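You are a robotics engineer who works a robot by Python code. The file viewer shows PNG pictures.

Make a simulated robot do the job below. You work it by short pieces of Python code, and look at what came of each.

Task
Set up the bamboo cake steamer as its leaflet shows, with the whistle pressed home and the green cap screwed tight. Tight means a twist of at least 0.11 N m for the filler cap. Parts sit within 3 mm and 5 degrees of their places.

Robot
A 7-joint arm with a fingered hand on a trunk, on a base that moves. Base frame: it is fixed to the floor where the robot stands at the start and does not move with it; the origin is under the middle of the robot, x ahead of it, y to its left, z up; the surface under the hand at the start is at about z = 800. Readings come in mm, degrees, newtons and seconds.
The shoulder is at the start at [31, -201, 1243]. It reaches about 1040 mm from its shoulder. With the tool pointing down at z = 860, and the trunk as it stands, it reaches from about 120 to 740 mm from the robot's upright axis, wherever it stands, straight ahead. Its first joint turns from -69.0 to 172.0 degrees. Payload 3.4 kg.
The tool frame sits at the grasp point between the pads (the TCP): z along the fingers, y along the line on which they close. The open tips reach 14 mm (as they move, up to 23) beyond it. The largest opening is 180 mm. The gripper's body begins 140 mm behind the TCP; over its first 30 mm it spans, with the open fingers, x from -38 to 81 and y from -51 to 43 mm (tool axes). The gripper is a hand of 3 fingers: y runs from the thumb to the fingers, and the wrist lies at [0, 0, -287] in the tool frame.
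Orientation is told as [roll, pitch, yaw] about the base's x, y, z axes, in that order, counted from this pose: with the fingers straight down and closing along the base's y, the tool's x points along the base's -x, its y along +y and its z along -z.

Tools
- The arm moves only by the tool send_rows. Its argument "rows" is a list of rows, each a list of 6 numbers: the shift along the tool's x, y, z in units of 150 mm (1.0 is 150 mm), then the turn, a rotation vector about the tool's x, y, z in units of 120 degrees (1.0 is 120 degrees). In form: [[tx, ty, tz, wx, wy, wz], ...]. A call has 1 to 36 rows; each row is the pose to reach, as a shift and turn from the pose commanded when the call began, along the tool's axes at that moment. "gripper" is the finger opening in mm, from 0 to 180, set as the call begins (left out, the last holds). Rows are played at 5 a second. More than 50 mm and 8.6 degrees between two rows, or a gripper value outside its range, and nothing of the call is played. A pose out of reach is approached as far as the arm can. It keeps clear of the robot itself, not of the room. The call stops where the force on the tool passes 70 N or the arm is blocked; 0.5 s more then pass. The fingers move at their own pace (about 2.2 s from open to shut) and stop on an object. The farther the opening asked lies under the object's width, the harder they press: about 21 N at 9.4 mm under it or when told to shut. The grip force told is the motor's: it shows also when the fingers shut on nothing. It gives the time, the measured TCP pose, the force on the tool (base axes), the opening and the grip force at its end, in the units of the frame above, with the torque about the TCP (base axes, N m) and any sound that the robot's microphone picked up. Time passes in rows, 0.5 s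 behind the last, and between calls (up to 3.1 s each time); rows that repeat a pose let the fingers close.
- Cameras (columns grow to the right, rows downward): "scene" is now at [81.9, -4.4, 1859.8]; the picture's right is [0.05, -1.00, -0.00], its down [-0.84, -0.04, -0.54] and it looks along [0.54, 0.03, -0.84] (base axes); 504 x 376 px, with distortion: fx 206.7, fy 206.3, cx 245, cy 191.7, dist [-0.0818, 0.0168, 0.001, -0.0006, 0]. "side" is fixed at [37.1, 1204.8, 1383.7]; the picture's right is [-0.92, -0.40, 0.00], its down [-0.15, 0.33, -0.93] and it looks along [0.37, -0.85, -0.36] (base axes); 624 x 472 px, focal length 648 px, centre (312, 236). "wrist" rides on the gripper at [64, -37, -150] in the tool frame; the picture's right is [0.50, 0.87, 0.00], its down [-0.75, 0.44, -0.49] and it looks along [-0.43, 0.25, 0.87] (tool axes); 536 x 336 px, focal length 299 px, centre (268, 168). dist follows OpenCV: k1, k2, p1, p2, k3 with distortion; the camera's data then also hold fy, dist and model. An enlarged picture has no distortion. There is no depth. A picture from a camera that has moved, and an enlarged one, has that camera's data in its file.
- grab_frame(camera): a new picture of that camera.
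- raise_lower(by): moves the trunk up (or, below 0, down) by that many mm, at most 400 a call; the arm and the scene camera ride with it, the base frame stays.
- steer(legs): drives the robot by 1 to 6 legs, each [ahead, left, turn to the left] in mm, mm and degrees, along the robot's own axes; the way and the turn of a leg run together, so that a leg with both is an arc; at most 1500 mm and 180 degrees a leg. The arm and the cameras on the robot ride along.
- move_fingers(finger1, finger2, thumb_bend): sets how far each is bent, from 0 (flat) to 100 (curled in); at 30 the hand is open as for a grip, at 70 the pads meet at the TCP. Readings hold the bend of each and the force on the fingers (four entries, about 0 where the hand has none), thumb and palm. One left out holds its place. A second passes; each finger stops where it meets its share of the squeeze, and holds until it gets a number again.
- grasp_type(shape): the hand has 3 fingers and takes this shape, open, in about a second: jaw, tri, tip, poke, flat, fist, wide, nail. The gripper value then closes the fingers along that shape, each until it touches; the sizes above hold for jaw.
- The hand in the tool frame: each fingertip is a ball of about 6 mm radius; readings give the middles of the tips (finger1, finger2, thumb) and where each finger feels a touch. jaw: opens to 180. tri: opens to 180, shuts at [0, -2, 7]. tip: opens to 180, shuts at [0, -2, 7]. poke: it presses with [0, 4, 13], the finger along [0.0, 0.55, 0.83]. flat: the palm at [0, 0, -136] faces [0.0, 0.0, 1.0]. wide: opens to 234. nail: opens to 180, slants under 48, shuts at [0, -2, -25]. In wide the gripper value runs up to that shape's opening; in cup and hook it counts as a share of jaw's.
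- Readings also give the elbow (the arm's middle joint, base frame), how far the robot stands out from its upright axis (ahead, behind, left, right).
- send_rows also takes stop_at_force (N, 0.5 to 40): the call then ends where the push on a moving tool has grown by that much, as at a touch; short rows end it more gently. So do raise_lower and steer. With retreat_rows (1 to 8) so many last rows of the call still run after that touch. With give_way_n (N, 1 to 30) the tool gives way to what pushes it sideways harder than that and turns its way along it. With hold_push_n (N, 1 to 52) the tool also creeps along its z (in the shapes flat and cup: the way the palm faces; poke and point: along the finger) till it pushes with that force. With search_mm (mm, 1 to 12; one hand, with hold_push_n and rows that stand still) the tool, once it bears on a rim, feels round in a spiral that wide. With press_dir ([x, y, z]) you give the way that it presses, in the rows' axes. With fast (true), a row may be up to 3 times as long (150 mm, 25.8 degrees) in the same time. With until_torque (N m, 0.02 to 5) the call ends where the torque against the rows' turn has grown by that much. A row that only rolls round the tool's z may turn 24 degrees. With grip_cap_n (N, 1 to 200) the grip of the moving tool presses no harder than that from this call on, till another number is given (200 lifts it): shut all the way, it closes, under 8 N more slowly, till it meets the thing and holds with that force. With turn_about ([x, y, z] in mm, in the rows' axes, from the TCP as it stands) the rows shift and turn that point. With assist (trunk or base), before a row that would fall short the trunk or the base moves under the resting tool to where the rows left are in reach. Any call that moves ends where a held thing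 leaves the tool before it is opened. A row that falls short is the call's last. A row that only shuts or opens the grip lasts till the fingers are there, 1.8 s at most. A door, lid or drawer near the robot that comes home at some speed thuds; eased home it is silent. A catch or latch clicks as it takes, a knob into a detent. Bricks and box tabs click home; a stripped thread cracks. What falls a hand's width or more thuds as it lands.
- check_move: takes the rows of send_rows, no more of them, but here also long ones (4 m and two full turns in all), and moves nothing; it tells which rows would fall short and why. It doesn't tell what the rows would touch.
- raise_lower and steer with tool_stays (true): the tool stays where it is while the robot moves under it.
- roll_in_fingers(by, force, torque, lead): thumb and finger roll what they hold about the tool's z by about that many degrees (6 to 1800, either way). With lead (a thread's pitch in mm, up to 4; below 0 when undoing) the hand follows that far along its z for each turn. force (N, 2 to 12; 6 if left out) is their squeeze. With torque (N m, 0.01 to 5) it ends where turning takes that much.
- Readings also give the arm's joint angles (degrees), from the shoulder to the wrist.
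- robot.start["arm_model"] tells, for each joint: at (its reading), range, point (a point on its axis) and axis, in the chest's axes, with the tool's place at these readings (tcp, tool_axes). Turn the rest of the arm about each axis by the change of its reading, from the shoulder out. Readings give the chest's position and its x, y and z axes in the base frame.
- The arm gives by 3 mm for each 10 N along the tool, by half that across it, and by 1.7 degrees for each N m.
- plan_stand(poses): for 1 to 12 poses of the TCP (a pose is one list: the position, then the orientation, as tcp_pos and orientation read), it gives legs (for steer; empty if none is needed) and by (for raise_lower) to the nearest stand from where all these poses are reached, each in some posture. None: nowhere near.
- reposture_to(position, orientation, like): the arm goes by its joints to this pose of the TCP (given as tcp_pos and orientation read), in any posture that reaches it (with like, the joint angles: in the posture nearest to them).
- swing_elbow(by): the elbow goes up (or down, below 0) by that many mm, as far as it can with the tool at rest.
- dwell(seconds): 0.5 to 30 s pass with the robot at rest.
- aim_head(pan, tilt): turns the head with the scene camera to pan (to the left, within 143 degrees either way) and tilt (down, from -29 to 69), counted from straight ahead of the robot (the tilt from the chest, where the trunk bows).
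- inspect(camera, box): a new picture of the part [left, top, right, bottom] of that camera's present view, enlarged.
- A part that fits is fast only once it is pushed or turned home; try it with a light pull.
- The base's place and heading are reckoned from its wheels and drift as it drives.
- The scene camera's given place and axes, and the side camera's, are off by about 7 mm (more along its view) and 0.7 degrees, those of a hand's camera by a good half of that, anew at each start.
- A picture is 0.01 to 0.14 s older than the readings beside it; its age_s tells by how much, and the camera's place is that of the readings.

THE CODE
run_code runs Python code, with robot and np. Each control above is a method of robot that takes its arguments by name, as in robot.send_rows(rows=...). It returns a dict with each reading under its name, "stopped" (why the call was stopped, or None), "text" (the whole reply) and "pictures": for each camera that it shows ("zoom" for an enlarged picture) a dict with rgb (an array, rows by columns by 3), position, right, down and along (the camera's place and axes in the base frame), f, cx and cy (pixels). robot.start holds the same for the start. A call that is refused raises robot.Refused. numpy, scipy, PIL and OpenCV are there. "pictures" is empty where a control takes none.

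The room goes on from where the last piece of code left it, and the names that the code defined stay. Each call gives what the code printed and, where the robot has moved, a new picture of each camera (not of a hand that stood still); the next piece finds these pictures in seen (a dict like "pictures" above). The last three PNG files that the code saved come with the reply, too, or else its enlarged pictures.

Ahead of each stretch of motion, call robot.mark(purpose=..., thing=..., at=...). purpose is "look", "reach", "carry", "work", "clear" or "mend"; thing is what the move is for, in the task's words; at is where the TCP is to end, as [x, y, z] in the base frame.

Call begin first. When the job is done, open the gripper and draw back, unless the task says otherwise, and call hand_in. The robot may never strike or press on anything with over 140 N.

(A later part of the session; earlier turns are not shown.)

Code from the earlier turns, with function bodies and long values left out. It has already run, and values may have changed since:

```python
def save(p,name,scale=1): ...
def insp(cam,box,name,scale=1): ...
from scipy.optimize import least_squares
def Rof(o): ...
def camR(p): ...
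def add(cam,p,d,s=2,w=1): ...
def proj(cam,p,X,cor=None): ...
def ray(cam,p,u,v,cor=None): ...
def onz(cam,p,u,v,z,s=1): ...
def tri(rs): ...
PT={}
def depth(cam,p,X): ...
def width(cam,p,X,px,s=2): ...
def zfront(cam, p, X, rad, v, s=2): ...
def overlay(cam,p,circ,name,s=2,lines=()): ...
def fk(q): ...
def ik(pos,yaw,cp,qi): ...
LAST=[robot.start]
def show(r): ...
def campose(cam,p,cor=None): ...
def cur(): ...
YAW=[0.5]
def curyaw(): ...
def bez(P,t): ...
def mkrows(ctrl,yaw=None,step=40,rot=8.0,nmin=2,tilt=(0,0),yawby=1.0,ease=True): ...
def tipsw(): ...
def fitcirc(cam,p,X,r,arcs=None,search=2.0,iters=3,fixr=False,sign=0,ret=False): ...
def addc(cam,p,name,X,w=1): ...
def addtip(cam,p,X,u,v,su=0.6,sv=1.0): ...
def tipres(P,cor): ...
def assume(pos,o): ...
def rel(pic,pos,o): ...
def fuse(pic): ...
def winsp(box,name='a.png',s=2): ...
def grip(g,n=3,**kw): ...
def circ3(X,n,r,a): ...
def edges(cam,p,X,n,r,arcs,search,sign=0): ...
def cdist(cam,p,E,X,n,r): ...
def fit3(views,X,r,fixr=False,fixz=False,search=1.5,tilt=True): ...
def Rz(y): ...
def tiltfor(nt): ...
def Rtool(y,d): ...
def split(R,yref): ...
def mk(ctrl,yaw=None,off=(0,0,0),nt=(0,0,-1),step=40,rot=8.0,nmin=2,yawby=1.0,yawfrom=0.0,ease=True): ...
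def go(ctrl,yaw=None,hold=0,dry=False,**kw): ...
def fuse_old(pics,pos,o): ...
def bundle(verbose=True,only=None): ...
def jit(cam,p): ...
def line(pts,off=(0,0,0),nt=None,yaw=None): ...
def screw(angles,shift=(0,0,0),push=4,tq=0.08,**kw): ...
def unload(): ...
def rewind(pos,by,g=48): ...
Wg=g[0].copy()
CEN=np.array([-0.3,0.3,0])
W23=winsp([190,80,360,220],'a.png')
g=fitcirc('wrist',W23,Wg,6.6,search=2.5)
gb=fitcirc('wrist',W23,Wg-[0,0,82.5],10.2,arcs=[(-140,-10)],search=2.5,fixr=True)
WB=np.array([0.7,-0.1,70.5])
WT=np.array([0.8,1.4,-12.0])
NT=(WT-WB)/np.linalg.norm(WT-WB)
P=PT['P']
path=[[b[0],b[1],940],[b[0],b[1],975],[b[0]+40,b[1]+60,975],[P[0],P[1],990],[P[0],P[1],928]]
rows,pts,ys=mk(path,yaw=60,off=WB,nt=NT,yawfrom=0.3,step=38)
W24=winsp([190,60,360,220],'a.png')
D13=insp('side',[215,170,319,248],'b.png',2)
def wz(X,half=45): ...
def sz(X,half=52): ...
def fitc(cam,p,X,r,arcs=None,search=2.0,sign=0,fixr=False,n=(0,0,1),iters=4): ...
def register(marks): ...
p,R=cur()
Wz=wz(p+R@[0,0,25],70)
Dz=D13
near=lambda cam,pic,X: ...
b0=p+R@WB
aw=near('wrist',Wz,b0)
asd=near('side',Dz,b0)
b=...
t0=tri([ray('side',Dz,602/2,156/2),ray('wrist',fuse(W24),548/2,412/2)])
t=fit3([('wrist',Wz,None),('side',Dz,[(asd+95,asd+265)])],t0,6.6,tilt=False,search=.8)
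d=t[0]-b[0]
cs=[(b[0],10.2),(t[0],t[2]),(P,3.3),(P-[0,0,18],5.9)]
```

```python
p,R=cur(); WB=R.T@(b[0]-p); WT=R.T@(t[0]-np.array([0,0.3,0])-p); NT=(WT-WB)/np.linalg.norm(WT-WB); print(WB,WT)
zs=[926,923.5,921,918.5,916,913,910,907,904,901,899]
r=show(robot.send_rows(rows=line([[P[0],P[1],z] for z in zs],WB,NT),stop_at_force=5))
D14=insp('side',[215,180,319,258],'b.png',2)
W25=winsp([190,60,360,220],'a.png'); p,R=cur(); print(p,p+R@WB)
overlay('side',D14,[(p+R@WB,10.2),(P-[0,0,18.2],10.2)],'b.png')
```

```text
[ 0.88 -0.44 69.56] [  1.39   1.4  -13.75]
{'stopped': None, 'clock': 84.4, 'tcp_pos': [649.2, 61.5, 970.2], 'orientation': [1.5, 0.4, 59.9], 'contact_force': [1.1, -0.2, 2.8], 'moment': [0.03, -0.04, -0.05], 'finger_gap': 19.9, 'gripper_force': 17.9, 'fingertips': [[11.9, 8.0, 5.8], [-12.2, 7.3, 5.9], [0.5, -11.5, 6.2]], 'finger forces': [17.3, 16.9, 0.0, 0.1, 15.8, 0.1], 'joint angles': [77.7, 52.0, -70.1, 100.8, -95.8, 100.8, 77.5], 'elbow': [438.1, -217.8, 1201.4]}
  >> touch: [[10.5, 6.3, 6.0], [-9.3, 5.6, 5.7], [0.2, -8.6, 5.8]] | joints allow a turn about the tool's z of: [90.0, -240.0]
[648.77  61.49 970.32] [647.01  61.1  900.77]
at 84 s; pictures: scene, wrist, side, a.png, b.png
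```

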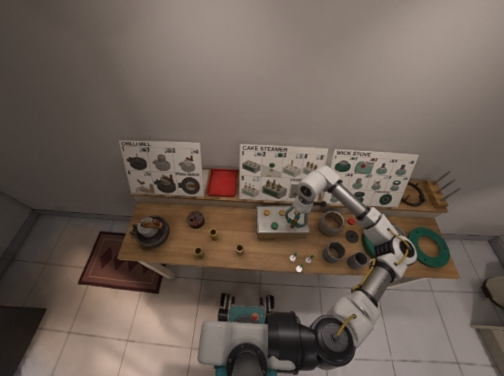

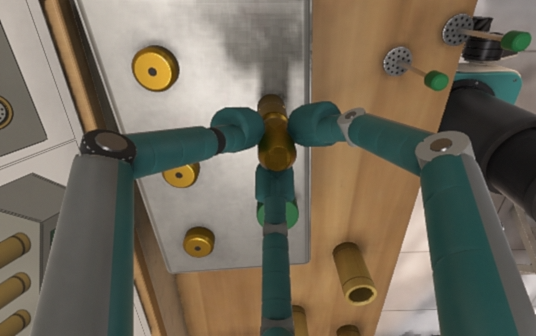

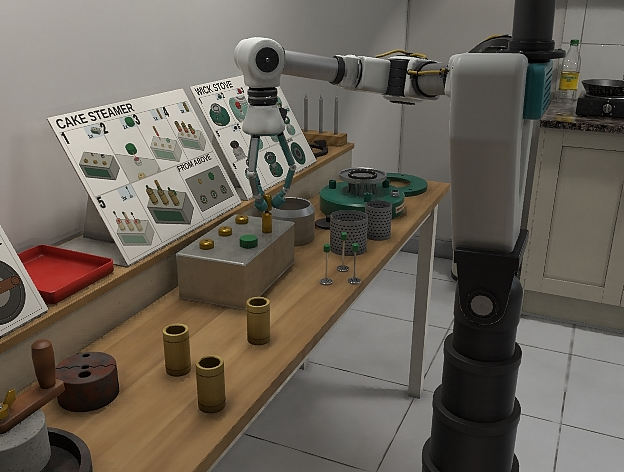

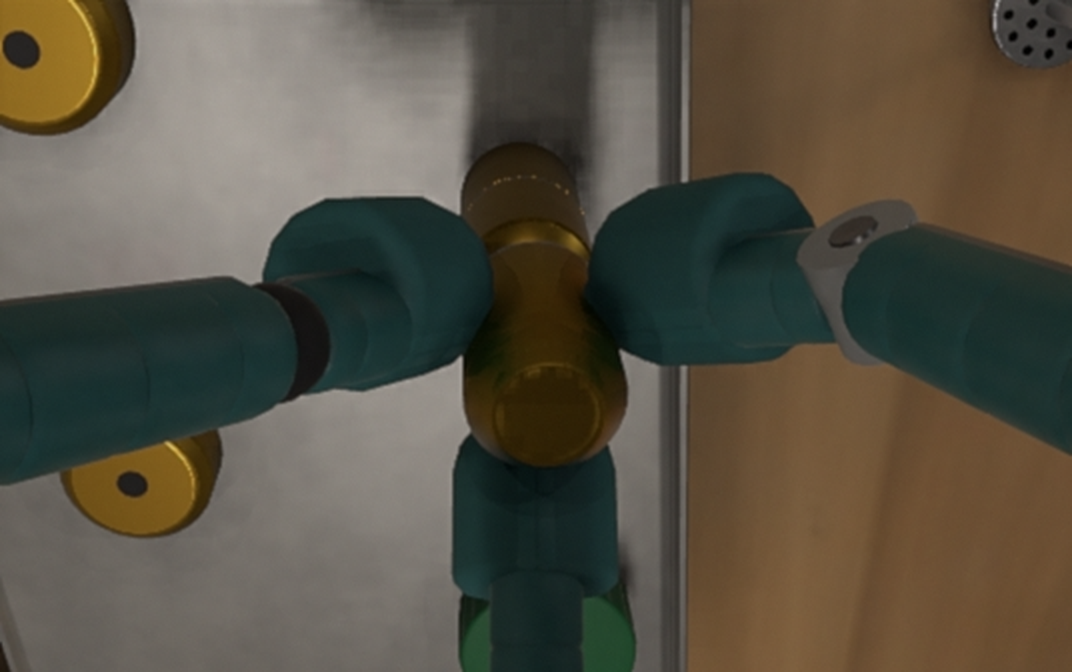

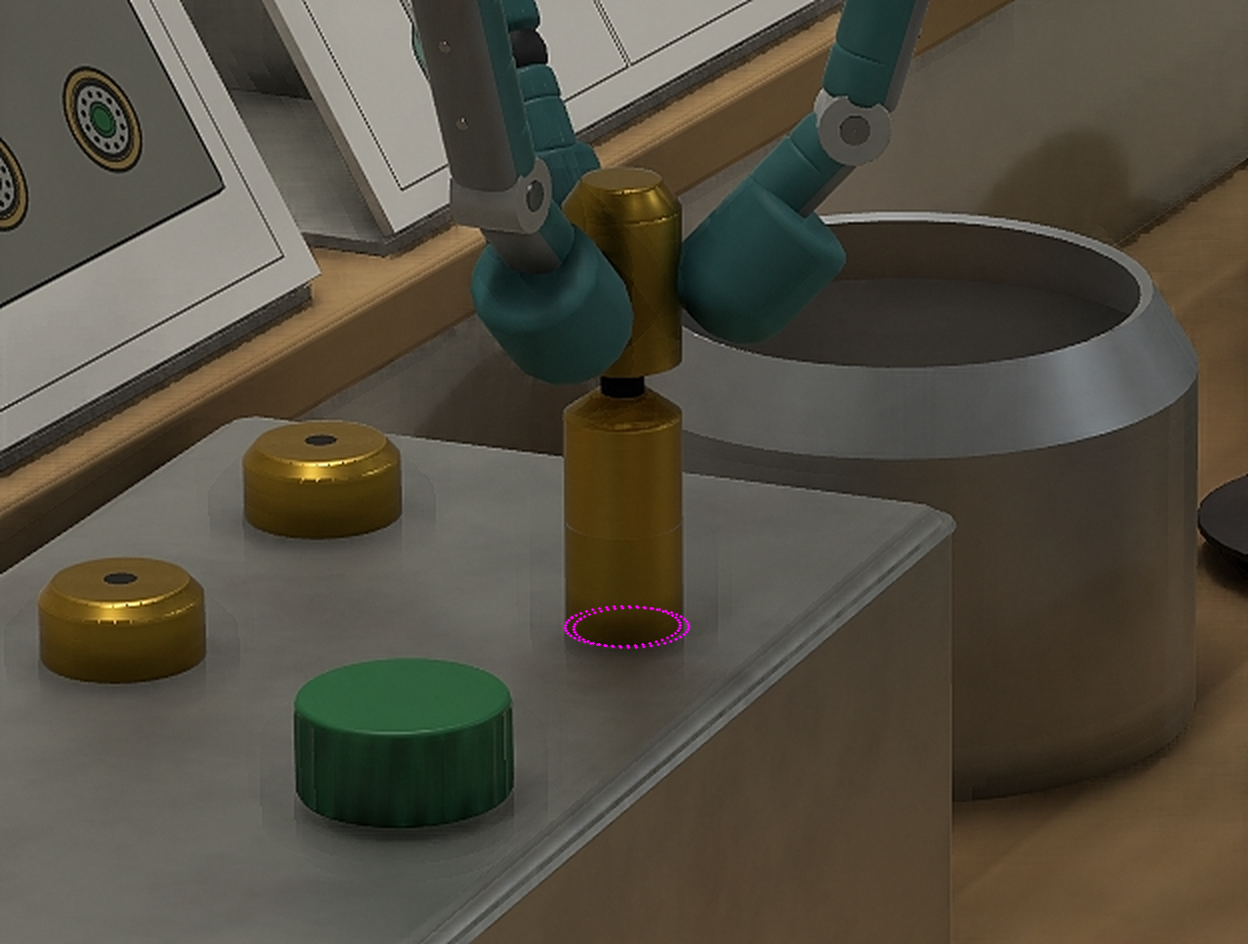

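```python
robot.mark(purpose='work',thing='whistle',at=list(map(float,p)))
p,R=cur(); ax=R.T@np.array([0,0,-1.])
r=show(robot.send_rows(rows=[[0]*6]*6,hold_push_n=22,press_dir=list(map(float,ax)),grip_cap_n=200))
print(r['text'])
D15=insp('side',[215,180,319,258],'b.png',2)
```

```text
{'stopped': None, 'clock': 85.8, 'tcp_pos': [649.3, 60.5, 969.1], 'orientation': [1.4, -0.1, 60.0], 'contact_force': [1.1, 0.1, 21.0], 'moment': [-0.01, 0.01, 0.01], 'finger_gap': 20.9, 'gripper_force': 20.7, 'fingertips': [[11.9, 8.0, 5.8], [-12.2, 7.1, 6.1], [-0.3, -12.2, 4.4]], 'finger forces': [22.8, 22.2, 0.0, 0.0, 23.7, 0.1], 'joint angles': [77.4, 52.1, -70.1, 100.4, -96.0, 100.3, 76.9], 'elbow': [439.8, -215.9, 1199.2]}
  >> mean force: [1.23, 0.88, 15.63] | touch: [[9.5, 6.7, 5.3], [-8.6, 5.7, 5.3], [-0.2, -8.5, 4.2]] | joints allow a turn about the tool's z of: [90.0, -240.0] | heard: snap
clock: 85.8
tcp_pos: [649.3, 60.5, 969.1]
orientation: [1.4, -0.1, 60.0]
contact_force: [1.1, 0.1, 21.0]
mean force: [1.23, 0.88, 15.63]
moment: [-0.01, 0.01, 0.01]
finger_gap: 20.9
gripper_force: 20.7
shape: jaw
bend: [67.0, 67.0, 66.0]
finger forces: [22.8, 22.2, 0.0, 0.0, 23.7, 0.1]
fingertips: [[11.9, 8.0, 5.8], [-12.2, 7.1, 6.1], [-0.3, -12.2, 4.4]]
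touch: [[9.5, 6.7, 5.3], [-8.6, 5.7, 5.3], [-0.2, -8.5, 4.2]]
joint angles: [77.4, 52.1, -70.1, 100.4, -96.0, 100.3, 76.9]
elbow: [439.8, -215.9, 1199.2]
joints allow a turn about the tool's z of: [90.0, -240.0]
trunk travel left (down, up): [-362.0, 181.0]
robot x, y, heading: [151.1, 265.1, 0.5]
stands out: [603.0, 262.0, 246.0, 571.0]
chest position: [160.6, 262.0, 1253.6]
chest axes: [[0.9995, 0.0091, -0.0318], [-0.009, 1.0, 0.0033], [0.0318, -0.003, 0.9995]]
head pan, tilt: [2.9, 57.4]
heard: snap
at 86 s; pictures: scene, wrist, side, b.png
```

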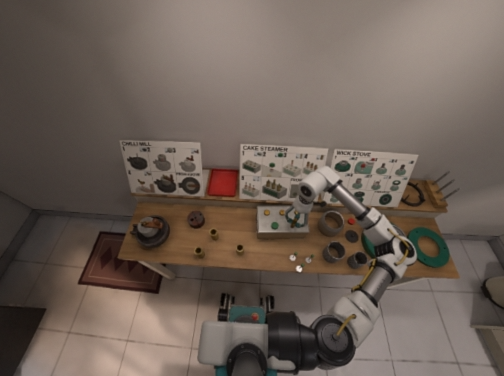

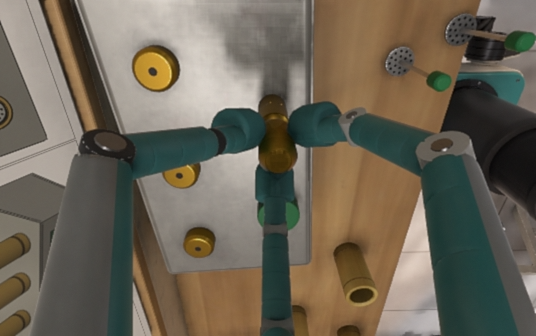

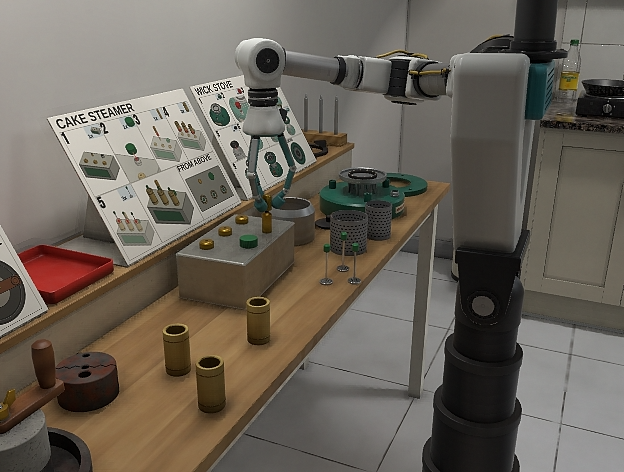

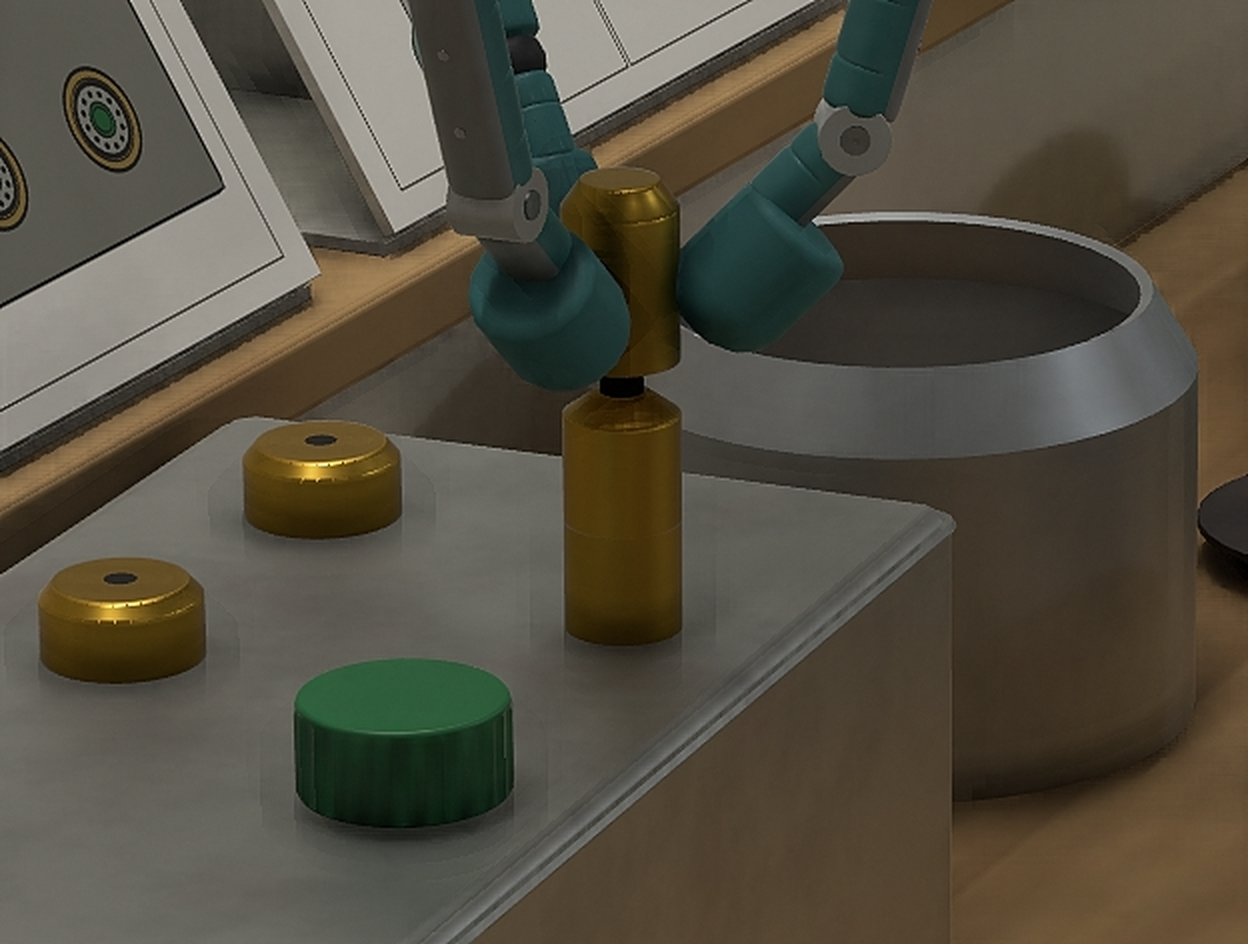

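```python
W25=winsp([190,60,360,220],'a.png'); unload(); p,R=cur()
robot.mark(purpose='clear',thing='whistle',at=[P[0],P[1],1010])
r=show(robot.send_rows(rows=line([p+[0.3,0,4],p+[0.4,0,7.2]])))
T1=PT['T1']; YAW[0]=60; p,R=cur()
path=[[p[0],p[1],1075],[p[0]-10,p[1]+30,1065],[T1[0],T1[1],1030],[T1[0],T1[1],902]]
rows,pts,ys=mk(path,yaw=34,yawfrom=0.15,yawby=0.9,step=40); print(np.round(np.c_[pts,ys]))
r=grip(55,1)
robot.mark(purpose='reach',thing='bamboo tube',at=[T1[0],T1[1],867])
r=go(path,yaw=34,yawfrom=0.15,yawby=0.9,step=40)
W26=winsp([170,60,370,220],'a.png'); p,R=cur(); print(p)
g=fitc('wrist',W26,T1,20.4,arcs=[(-40,170)],search=2.5,fixr=True); print(g,R.T@(g[0]-p))
overlay('wrist',W26,[(g[0],g[1]),(g[0]-[0,0,74.6],20.4)]+[(x,6) for x in tipsw()],'a.png')
D16=insp('side',[200,185,304,263],'b.png',2)
```

```text
{'stopped': None, 'clock': 86.6, 'tcp_pos': [649.7, 61.6, 969.4], 'orientation': [1.5, 0.1, 59.9], 'contact_force': [1.8, 1.1, 9.9], 'moment': [0.04, 0.03, 0.04], 'finger_gap': 20.8, 'gripper_force': 21.5, 'fingertips': [[11.9, 8.0, 5.8], [-12.2, 7.1, 6.1], [-0.3, -12.2, 4.4]], 'finger forces': [21.5, 21.8, 0.0, 0.1, 22.3, 0.0], 'joint angles': [77.5, 52.0, -70.0, 100.4, -95.9, 100.6, 77.0], 'elbow': [437.0, -219.8, 1202.6]}
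  >> touch: [[8.8, 6.0, 6.2], [-8.9, 5.9, 5.4], [-0.5, -9.1, 5.5]] | joints allow a turn about the tool's z of: [90.0, -240.0]
[[ 650.   62.  969.   60.]
 [ 650.   62.  985.   60.]
 [ 648.   67. 1015.   60.]
 [ 637.   90. 1042.   58.]
 [ 622.  125. 1046.   54.]
 [ 606.  160. 1041.   51.]
 [ 590.  194. 1031.   48.]
 [ 575.  226. 1017.   44.]
 [ 560.  257.  999.   41.]
 [ 547.  285.  976.   38.]
 [ 537.  307.  946.   35.]
 [ 532.  317.  917.   34.]
 [ 531.  318.  902.   34.]]
{'stopped': None, 'clock': 88.9, 'tcp_pos': [649.9, 61.3, 969.8], 'orientation': [1.6, 0.1, 60.0], 'contact_force': [-0.6, 0.4, 0.7], 'moment': [-0.02, 0.02, 0.0], 'finger_gap': 55.5, 'gripper_force': 0.1, 'fingertips': [[28.7, 17.0, 6.9], [-29.3, 16.1, 7.1], [0.4, -34.5, 7.0]], 'finger forces': [0.0, 0.1, 0.1, 0.1, 0.0, 0.0], 'joint angles': [77.6, 51.9, -70.0, 100.6, -95.8, 100.7, 77.2], 'elbow': [437.8, -216.3, 1200.2]}
  >> mean force: [0.11, 0.35, 0.53] | joints allow a turn about the tool's z of: [90.0, -250.0]
{'stopped': None, 'clock': 91.9, 'tcp_pos': [529.2, 316.8, 897.0], 'orientation': [-0.3, 0.3, 33.7], 'contact_force': [-0.2, 0.5, -0.5], 'moment': [-0.01, 0.02, 0.02], 'finger_gap': 56.0, 'gripper_force': 0.0, 'fingertips': [[28.7, 17.0, 6.9], [-29.3, 16.1, 7.1], [0.4, -34.5, 7.0]], 'finger forces': [0.1, 0.0, 0.0, 0.0, 0.0, 0.0], 'joint angles': [79.9, 20.2, -86.7, 108.0, -101.1, 93.2, 144.0], 'elbow': [545.2, -32.2, 1174.9]}
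  >> joints allow a turn about the tool's z of: [30.0, -310.0]
[529.76 318.12 897.18]
(array([530.92, 319.56, 875.5 ]), 20.4, np.float64(0.15215716015041963)) [-1.87  0.67 21.67]
at 92 s; pictures: scene, wrist, side, a.png, b.png
```

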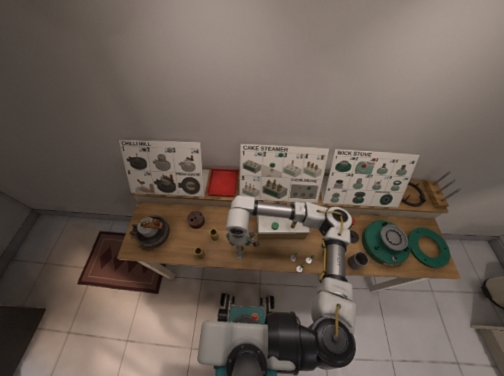

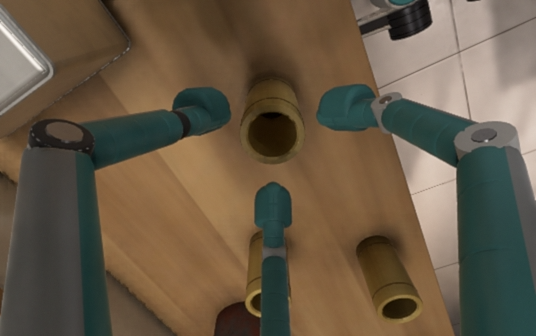

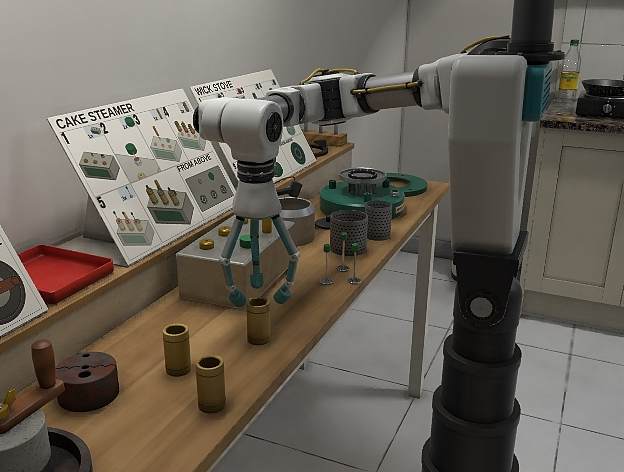

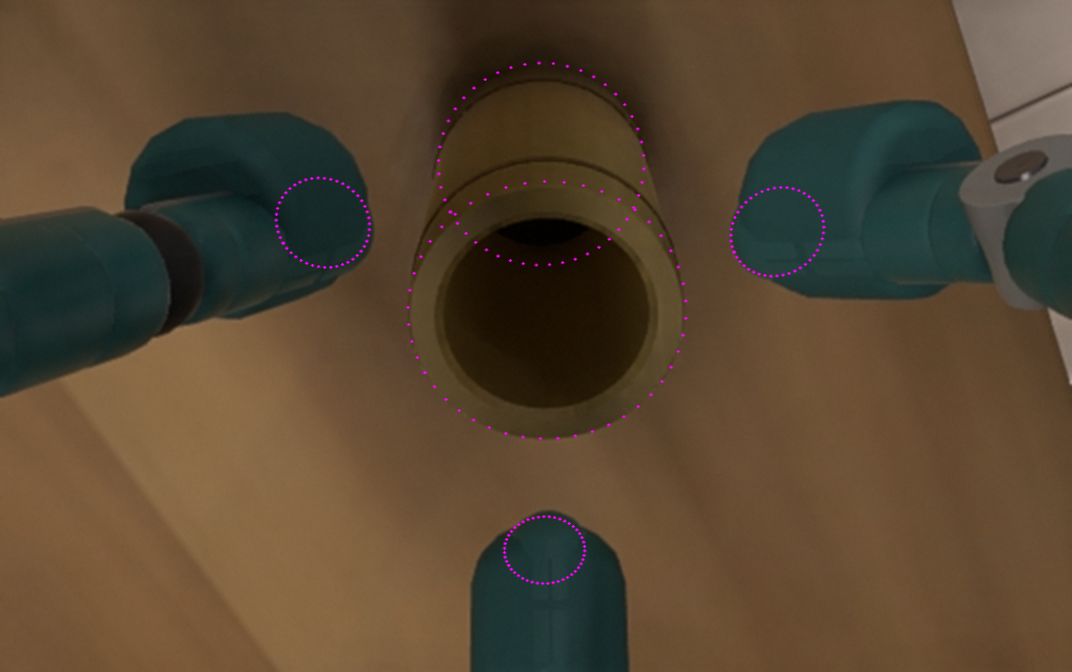

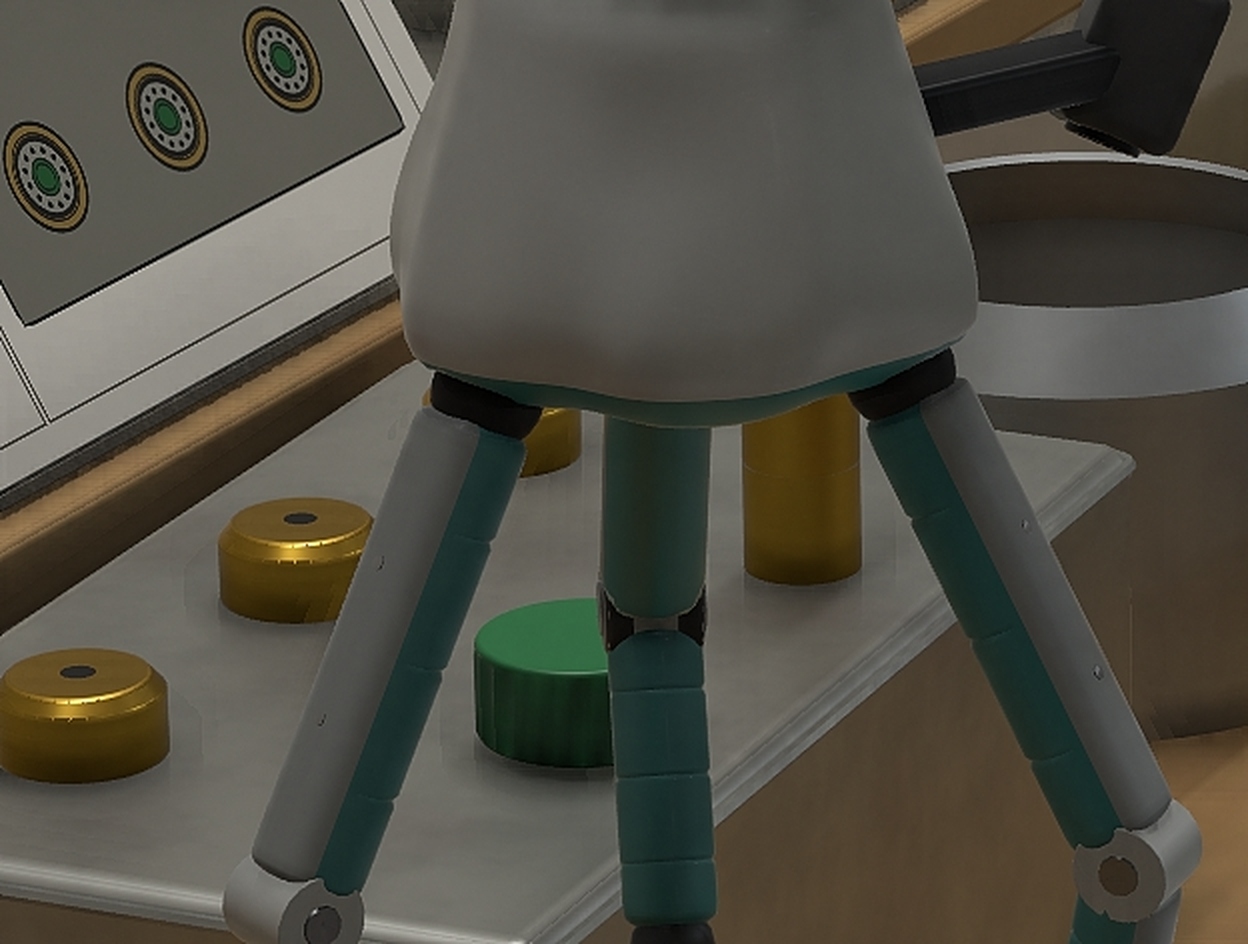

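```python
def tube_top(X,search=2.5):
    z=wz(X,55); a=near('wrist',z,X)
    return fitc('wrist',z,X,15.2,arcs=[(a-180,a+180)],search=search,sign=1),z
def descend(X,z1,yaw,g,f=2.5):
    p,R=cur(); n=max(3,int(np.ceil((p[2]-z1)/5))); zs=np.linspace(p[2],z1,n+1)[1:]
    return show(robot.send_rows(rows=line([[X[0],X[1],z] for z in zs],CEN,(0,0,-1),yaw),gripper=g,stop_at_force=f))
def tube_pose(t0,b0):
    """top and foot centres from wrist and side pictures"""
    Wz=wz((t0+b0)/2,75); Dz=sz((t0+b0)/2); aw=near('wrist',Wz,b0); asd=near('side',Dz,b0)
    t=fit3([('wrist',Wz,[(aw+75,aw+285)]),('side',Dz,[(asd+110,asd+250)])],t0,20.4,fixr=True,tilt=False,search=2.0)
    b0=b0+(t[0]-t0)
    b=fit3([('wrist',Wz,[(aw-55,aw+55)]),('side',Dz,[(asd-85,asd+85)])],b0,20.4,fixr=True,tilt=False,search=2.5)
    d=t[0]-b[0]; print('top',t[0],round(t[3],2),'foot',b[0],round(b[3],2),'len',round(np.linalg.norm(d),1),'lean',np.degrees(d[:2]/d[2]))
    cs=[(b[0],20.4),(t[0],20.4)]; overlay('wrist',Wz,cs,'a.png'); overlay('side',Dz,cs,'b.png')
    return t[0],b[0]
Tg=g[0].copy()
r=descend(Tg,867,34,52)
(X,rr,e),z=tube_top(Tg); p,R=cur(); o=R.T@(X-p); print(X,rr,e,o)
if not r['stopped'] and e<0.3 and np.hypot(*o[:2])<2.5:
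    r=show(robot.send_rows(rows=[list((o-CEN)*[1,1,0]/150*0.7)+[0,0,0]]*4,gripper=28,grip_cap_n=10))
    t,b=tube_pose(X+[0,0,0.5],X-[0,0,74.1])
```

```text
{'stopped': None, 'clock': 93.8, 'tcp_pos': [531.7, 318.7, 868.0], 'orientation': [0.2, -0.1, 34.2], 'contact_force': [-0.3, 0.3, -0.2], 'moment': [0.01, -0.05, 0.0], 'finger_gap': 52.6, 'gripper_force': 0.0, 'fingertips': [[26.7, 15.8, 7.2], [-28.2, 16.0, 6.8], [0.4, -31.8, 7.5]], 'finger forces': [0.0, 0.1, 0.1, 0.0, 0.0, 0.0], 'joint angles': [77.4, 20.5, -88.3, 106.9, -104.0, 90.7, 142.3], 'elbow': [545.0, -36.2, 1157.7]}
  >> joints allow a turn about the tool's z of: [30.0, -310.0]
[531.37 319.34 875.5 ] 15.221610254054978 0.0013851225965150727 [ 0.35  0.7  -7.97]
{'stopped': None, 'clock': 95.2, 'tcp_pos': [532.5, 318.3, 867.4], 'orientation': [0.2, -0.1, 34.2], 'contact_force': [-0.3, -0.1, -0.1], 'moment': [-0.01, 0.01, -0.01], 'finger_gap': 39.5, 'gripper_force': 10.3, 'fingertips': [[20.5, 11.8, 6.0], [-21.4, 11.7, 7.2], [-0.1, -22.7, 6.2]], 'finger forces': [7.9, 8.3, 0.0, 0.0, 8.0, 0.0], 'joint angles': [77.4, 20.5, -88.3, 106.8, -104.0, 90.7, 142.4], 'elbow': [545.0, -36.2, 1157.7]}
  >> mean force: [0.14, -0.27, -0.08] | touch: [[17.2, 10.4, 5.7], [-17.9, 9.6, 6.5], [-0.2, -20.0, 5.8]] | joints allow a turn about the tool's z of: [30.0, -310.0]
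top [531.85 319.62 876.65] 0.14 foot [530.85 320.21 802.89] 0.15 len 73.8 lean [ 0.78 -0.47]
at 95 s; pictures: scene, wrist, side, a.png, b.png
```

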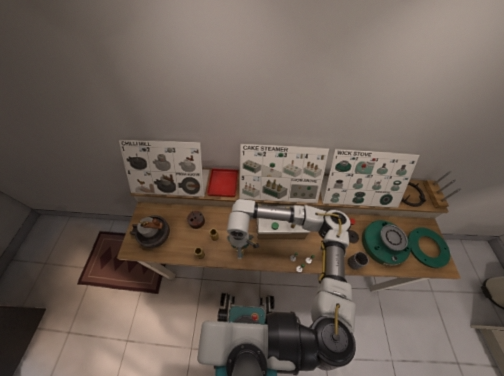

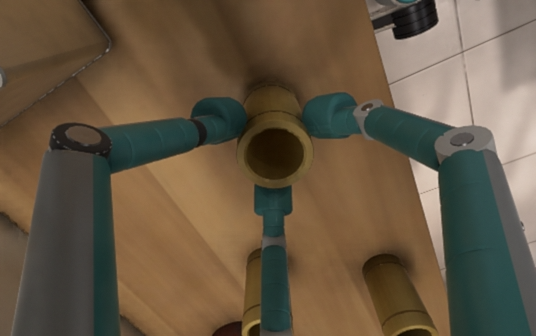

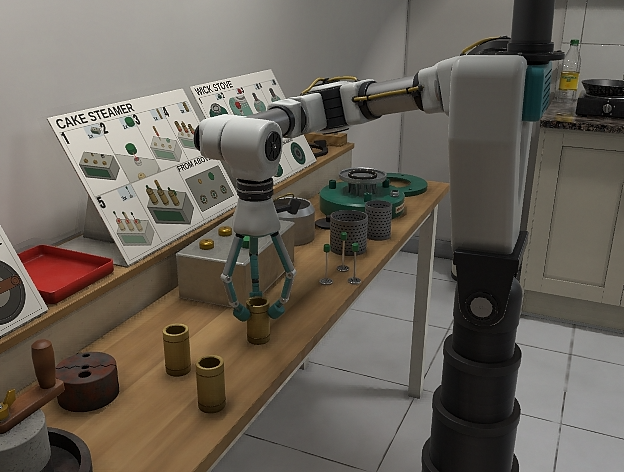

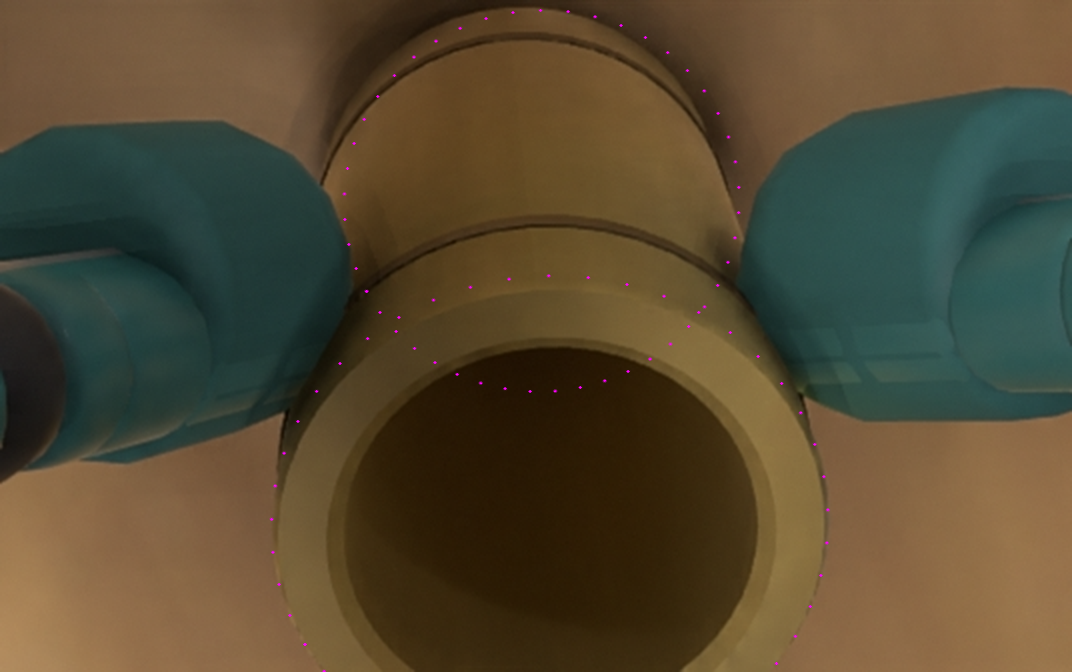

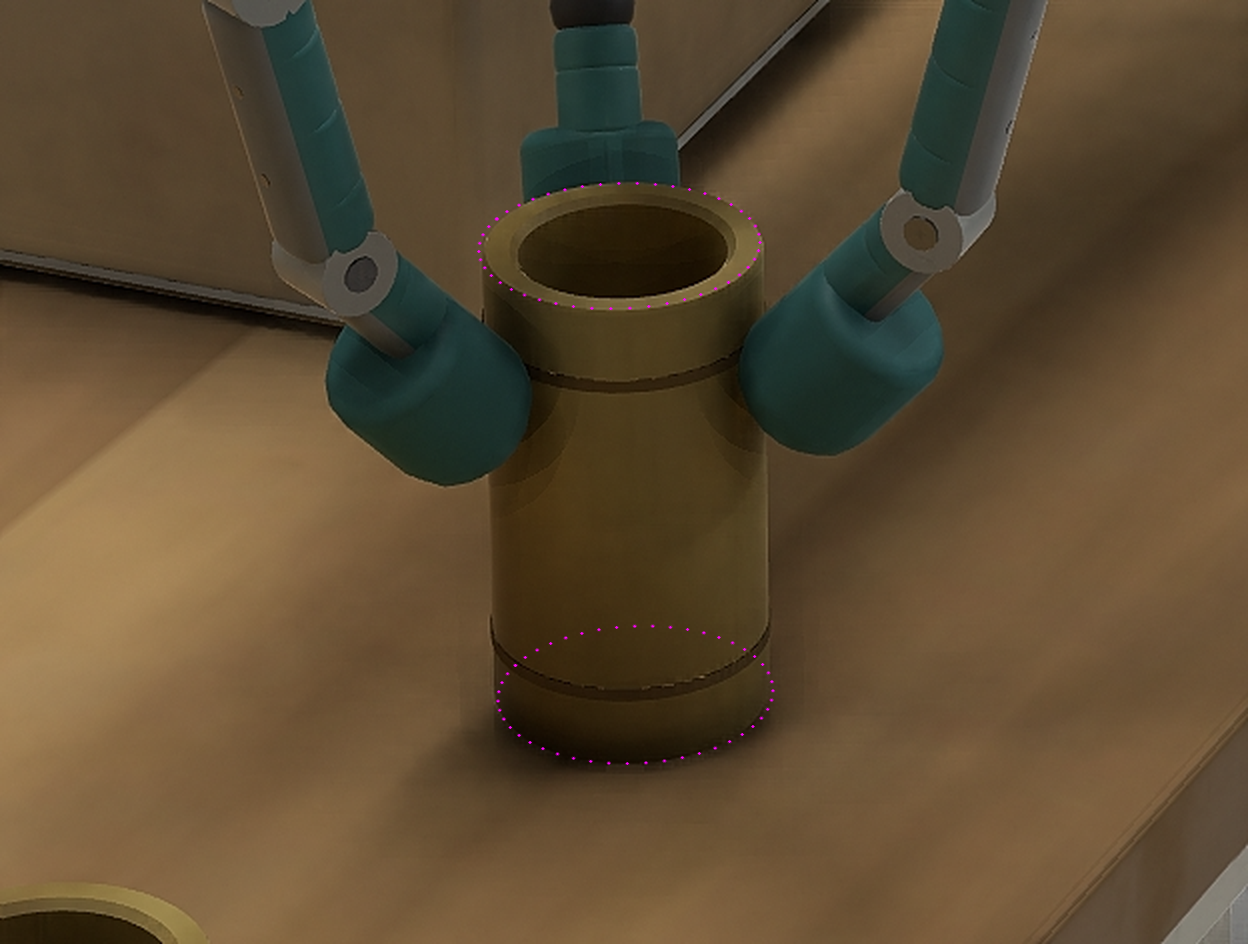

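```python
p,R=cur(); TT=R.T@(t-p); TB=TT+R.T@np.array([0,0,-74.6]); print(TT,TB)
NT=(TT-TB)/np.linalg.norm(TT-TB); N=PT['N3']; b=p+R@TB
path=[[b[0],b[1],960],[b[0],b[1],1000],[660,250,965],[N[0]+5,N[1]+40,985],[N[0],N[1],985],[N[0],N[1],924]]
rows,pts,ys=mk(path,yaw=34,off=TB,nt=NT,step=40); print(np.round(np.c_[pts,np.hypot(*(pts-P)[:,:2].T)]))
robot.mark(purpose='carry',thing='bamboo tube',at=[N[0],N[1],967])
r=go(path,yaw=34,off=TB,nt=NT,step=40)
register(['N1','N2'])
p,R=cur(); print(p); t,b=tube_pose(p+R@TT,p+R@TB); print(b-N)
```

```text
[ 0.21  0.22 -8.98] [ 0.31 -0.04 65.62]
[[532. 320. 802. 283.]
 [532. 320. 817. 282.]
 [532. 319. 847. 282.]
 [535. 318. 885. 280.]
 [542. 312. 922. 271.]
 [561. 297. 950. 250.]
 [586. 273. 965. 220.]
 [611. 245. 972. 187.]
 [634. 216. 976. 154.]
 [656. 185. 977. 123.]
 [677. 153. 977.  95.]
 [695. 120. 976.  74.]
 [711.  86. 972.  67.]
 [723.  51. 962.  75.]
 [726.  34. 939.  83.]
 [726.  32. 924.  84.]]
{'stopped': None, 'clock': 98.8, 'tcp_pos': [726.4, 29.7, 989.6], 'orientation': [-0.2, 0.0, 34.3], 'contact_force': [-0.7, 0.2, -0.2], 'moment': [0.01, 0.04, 0.02], 'finger_gap': 39.0, 'gripper_force': 10.2, 'fingertips': [[21.3, 11.1, 6.1], [-19.5, 11.3, 7.4], [-0.3, -24.0, 5.9]], 'finger forces': [8.0, 7.9, 0.0, 0.1, 7.3, 0.1], 'joint angles': [85.9, 49.0, -77.0, 86.0, -95.0, 98.2, 92.4], 'elbow': [458.4, -199.8, 1231.2]}
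  >> touch: [[16.7, 9.9, 6.4], [-17.2, 10.0, 6.8], [-0.2, -19.5, 5.9]] | joints allow a turn about the tool's z of: [80.0, -260.0]
  mark N1 [ 0.74 -0.61  0.  ] 0.09
  mark N2 [ 0.86 -0.57  0.  ] 0.09
  shift [-0.79  0.42  0.18]
[725.29  30.43 990.21]
top [ 724.88   29.45 1000.46] 0.14 foot [725.7   29.82 925.63] 0.08 len 74.8 lean [-0.63 -0.28]
[-0.51 -2.43 10.17]
at 99 s; pictures: scene, wrist, side, a.png, b.png
```

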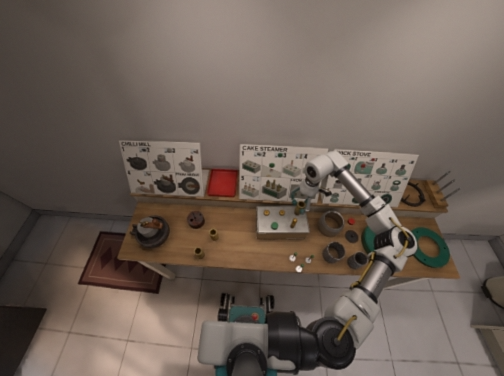

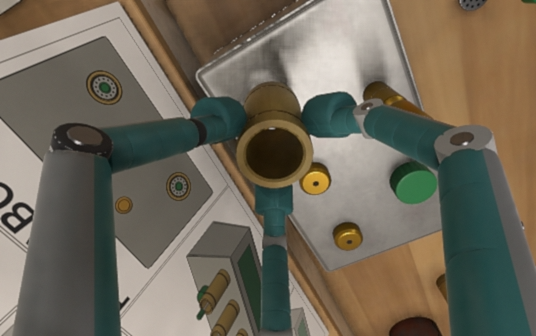

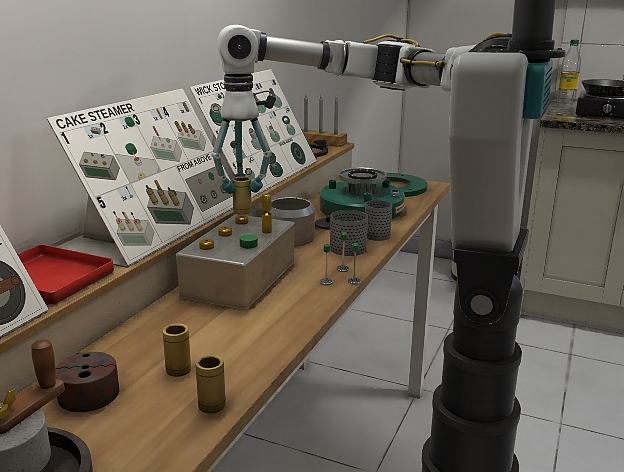

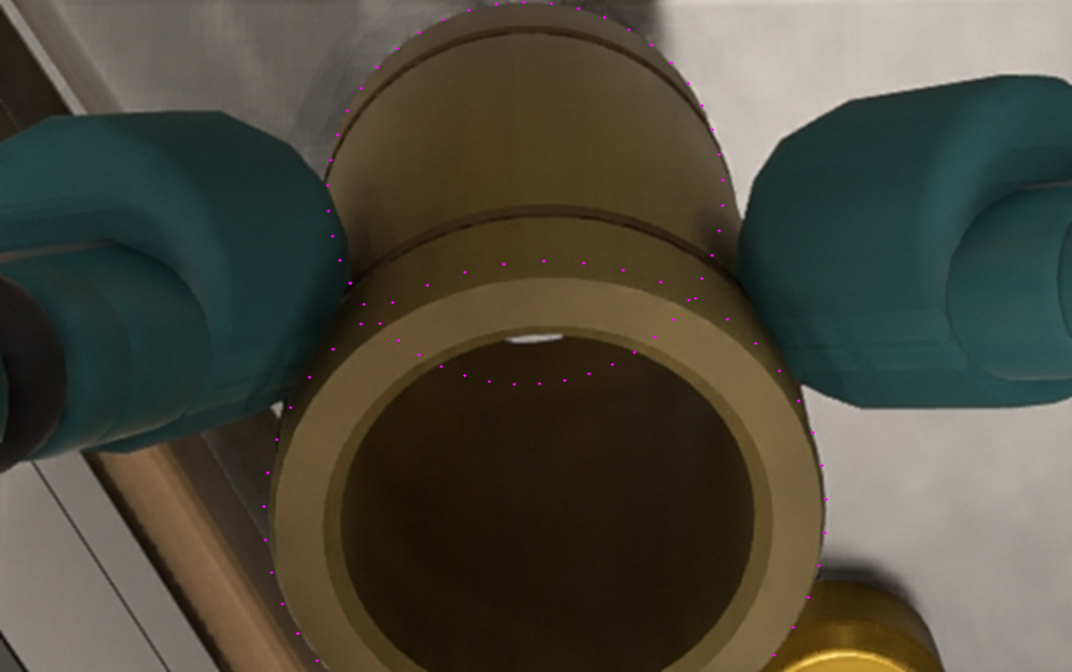

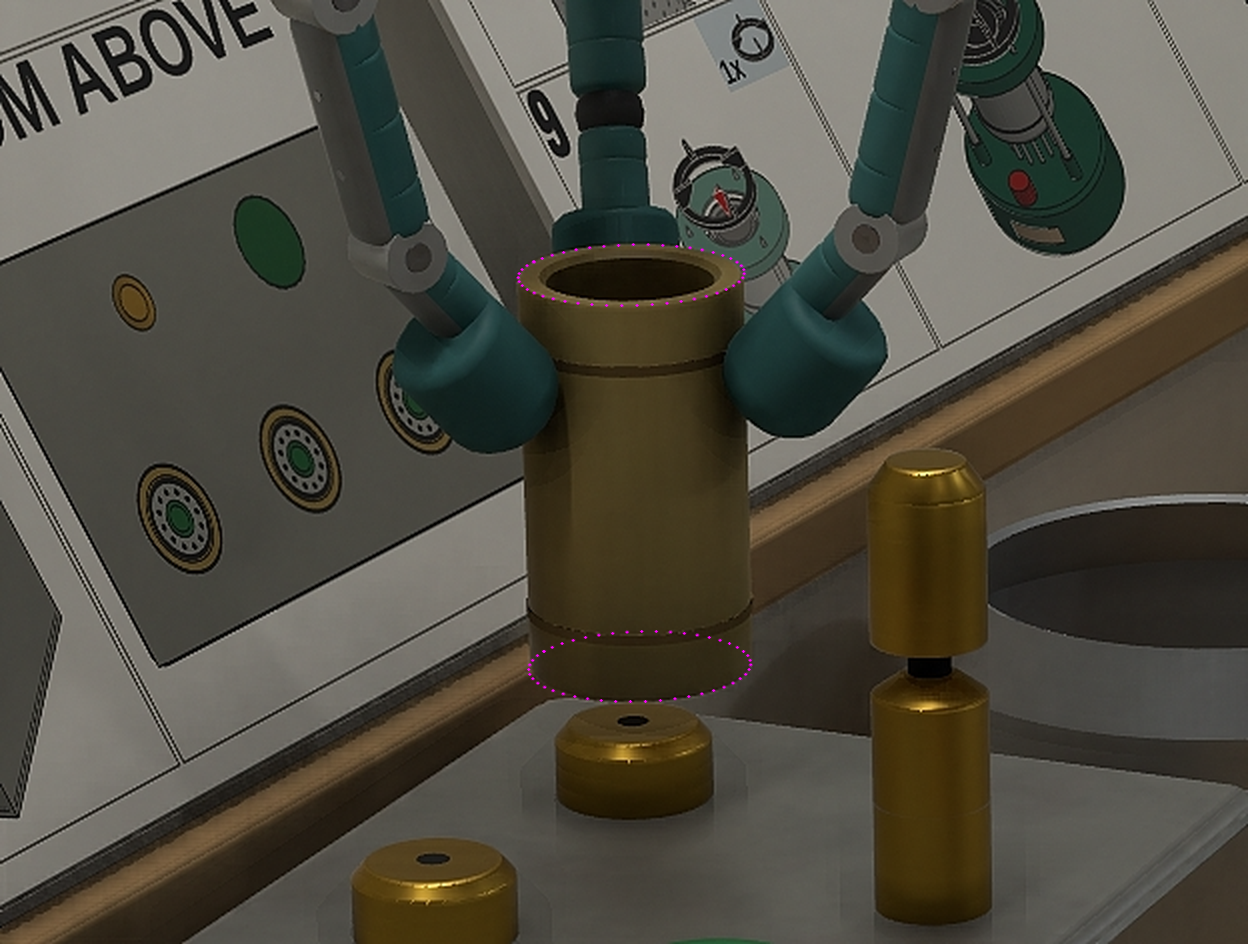

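```python
def seat(N,foot,off,nt,zend,f=3):
    z0=foot[2]; zs=[z0-1.5,z0-4]+list(np.arange(z0-7,zend,-3.2))+[zend]
    return show(robot.send_rows(rows=line([[N[0],N[1],z] for z in zs],off,nt),stop_at_force=f))
p,R=cur(); TB=R.T@(b-p); NT=R.T@np.array([-0.006,0,1])
r=seat(N,b,TB,NT,899.0)
z=sz(N+[0,0,25]); overlay('side',z,[(N-[0,0,14.2],20.4),(N+[0,0,60.4],20.4)],'b.png')
```

```text
{'stopped': "stopped in row 10: the force on the tool changed by as much as was asked; the commanded pose now lies on the row's line, as far along as the tool got", 'clock': 101.4, 'tcp_pos': [726.3, 34.1, 966.3], 'orientation': [0.2, 0.3, 34.2], 'contact_force': [0.0, -0.5, 0.0], 'moment': [0.02, 0.03, 0.02], 'finger_gap': 39.0, 'gripper_force': 10.2, 'fingertips': [[21.3, 11.1, 6.1], [-20.0, 12.0, 6.2], [-0.3, -24.0, 5.9]], 'finger forces': [7.7, 8.3, 0.1, 0.0, 7.7, 0.0], 'joint angles': [83.9, 48.4, -77.6, 85.3, -95.9, 96.4, 92.3], 'elbow': [458.9, -199.7, 1221.9]}
  >> touch: [[17.4, 10.1, 5.7], [-17.4, 9.7, 6.3], [-0.1, -19.6, 6.8]] | joints allow a turn about the tool's z of: [80.0, -260.0]
at 101 s; pictures: scene, wrist, side, b.png
```

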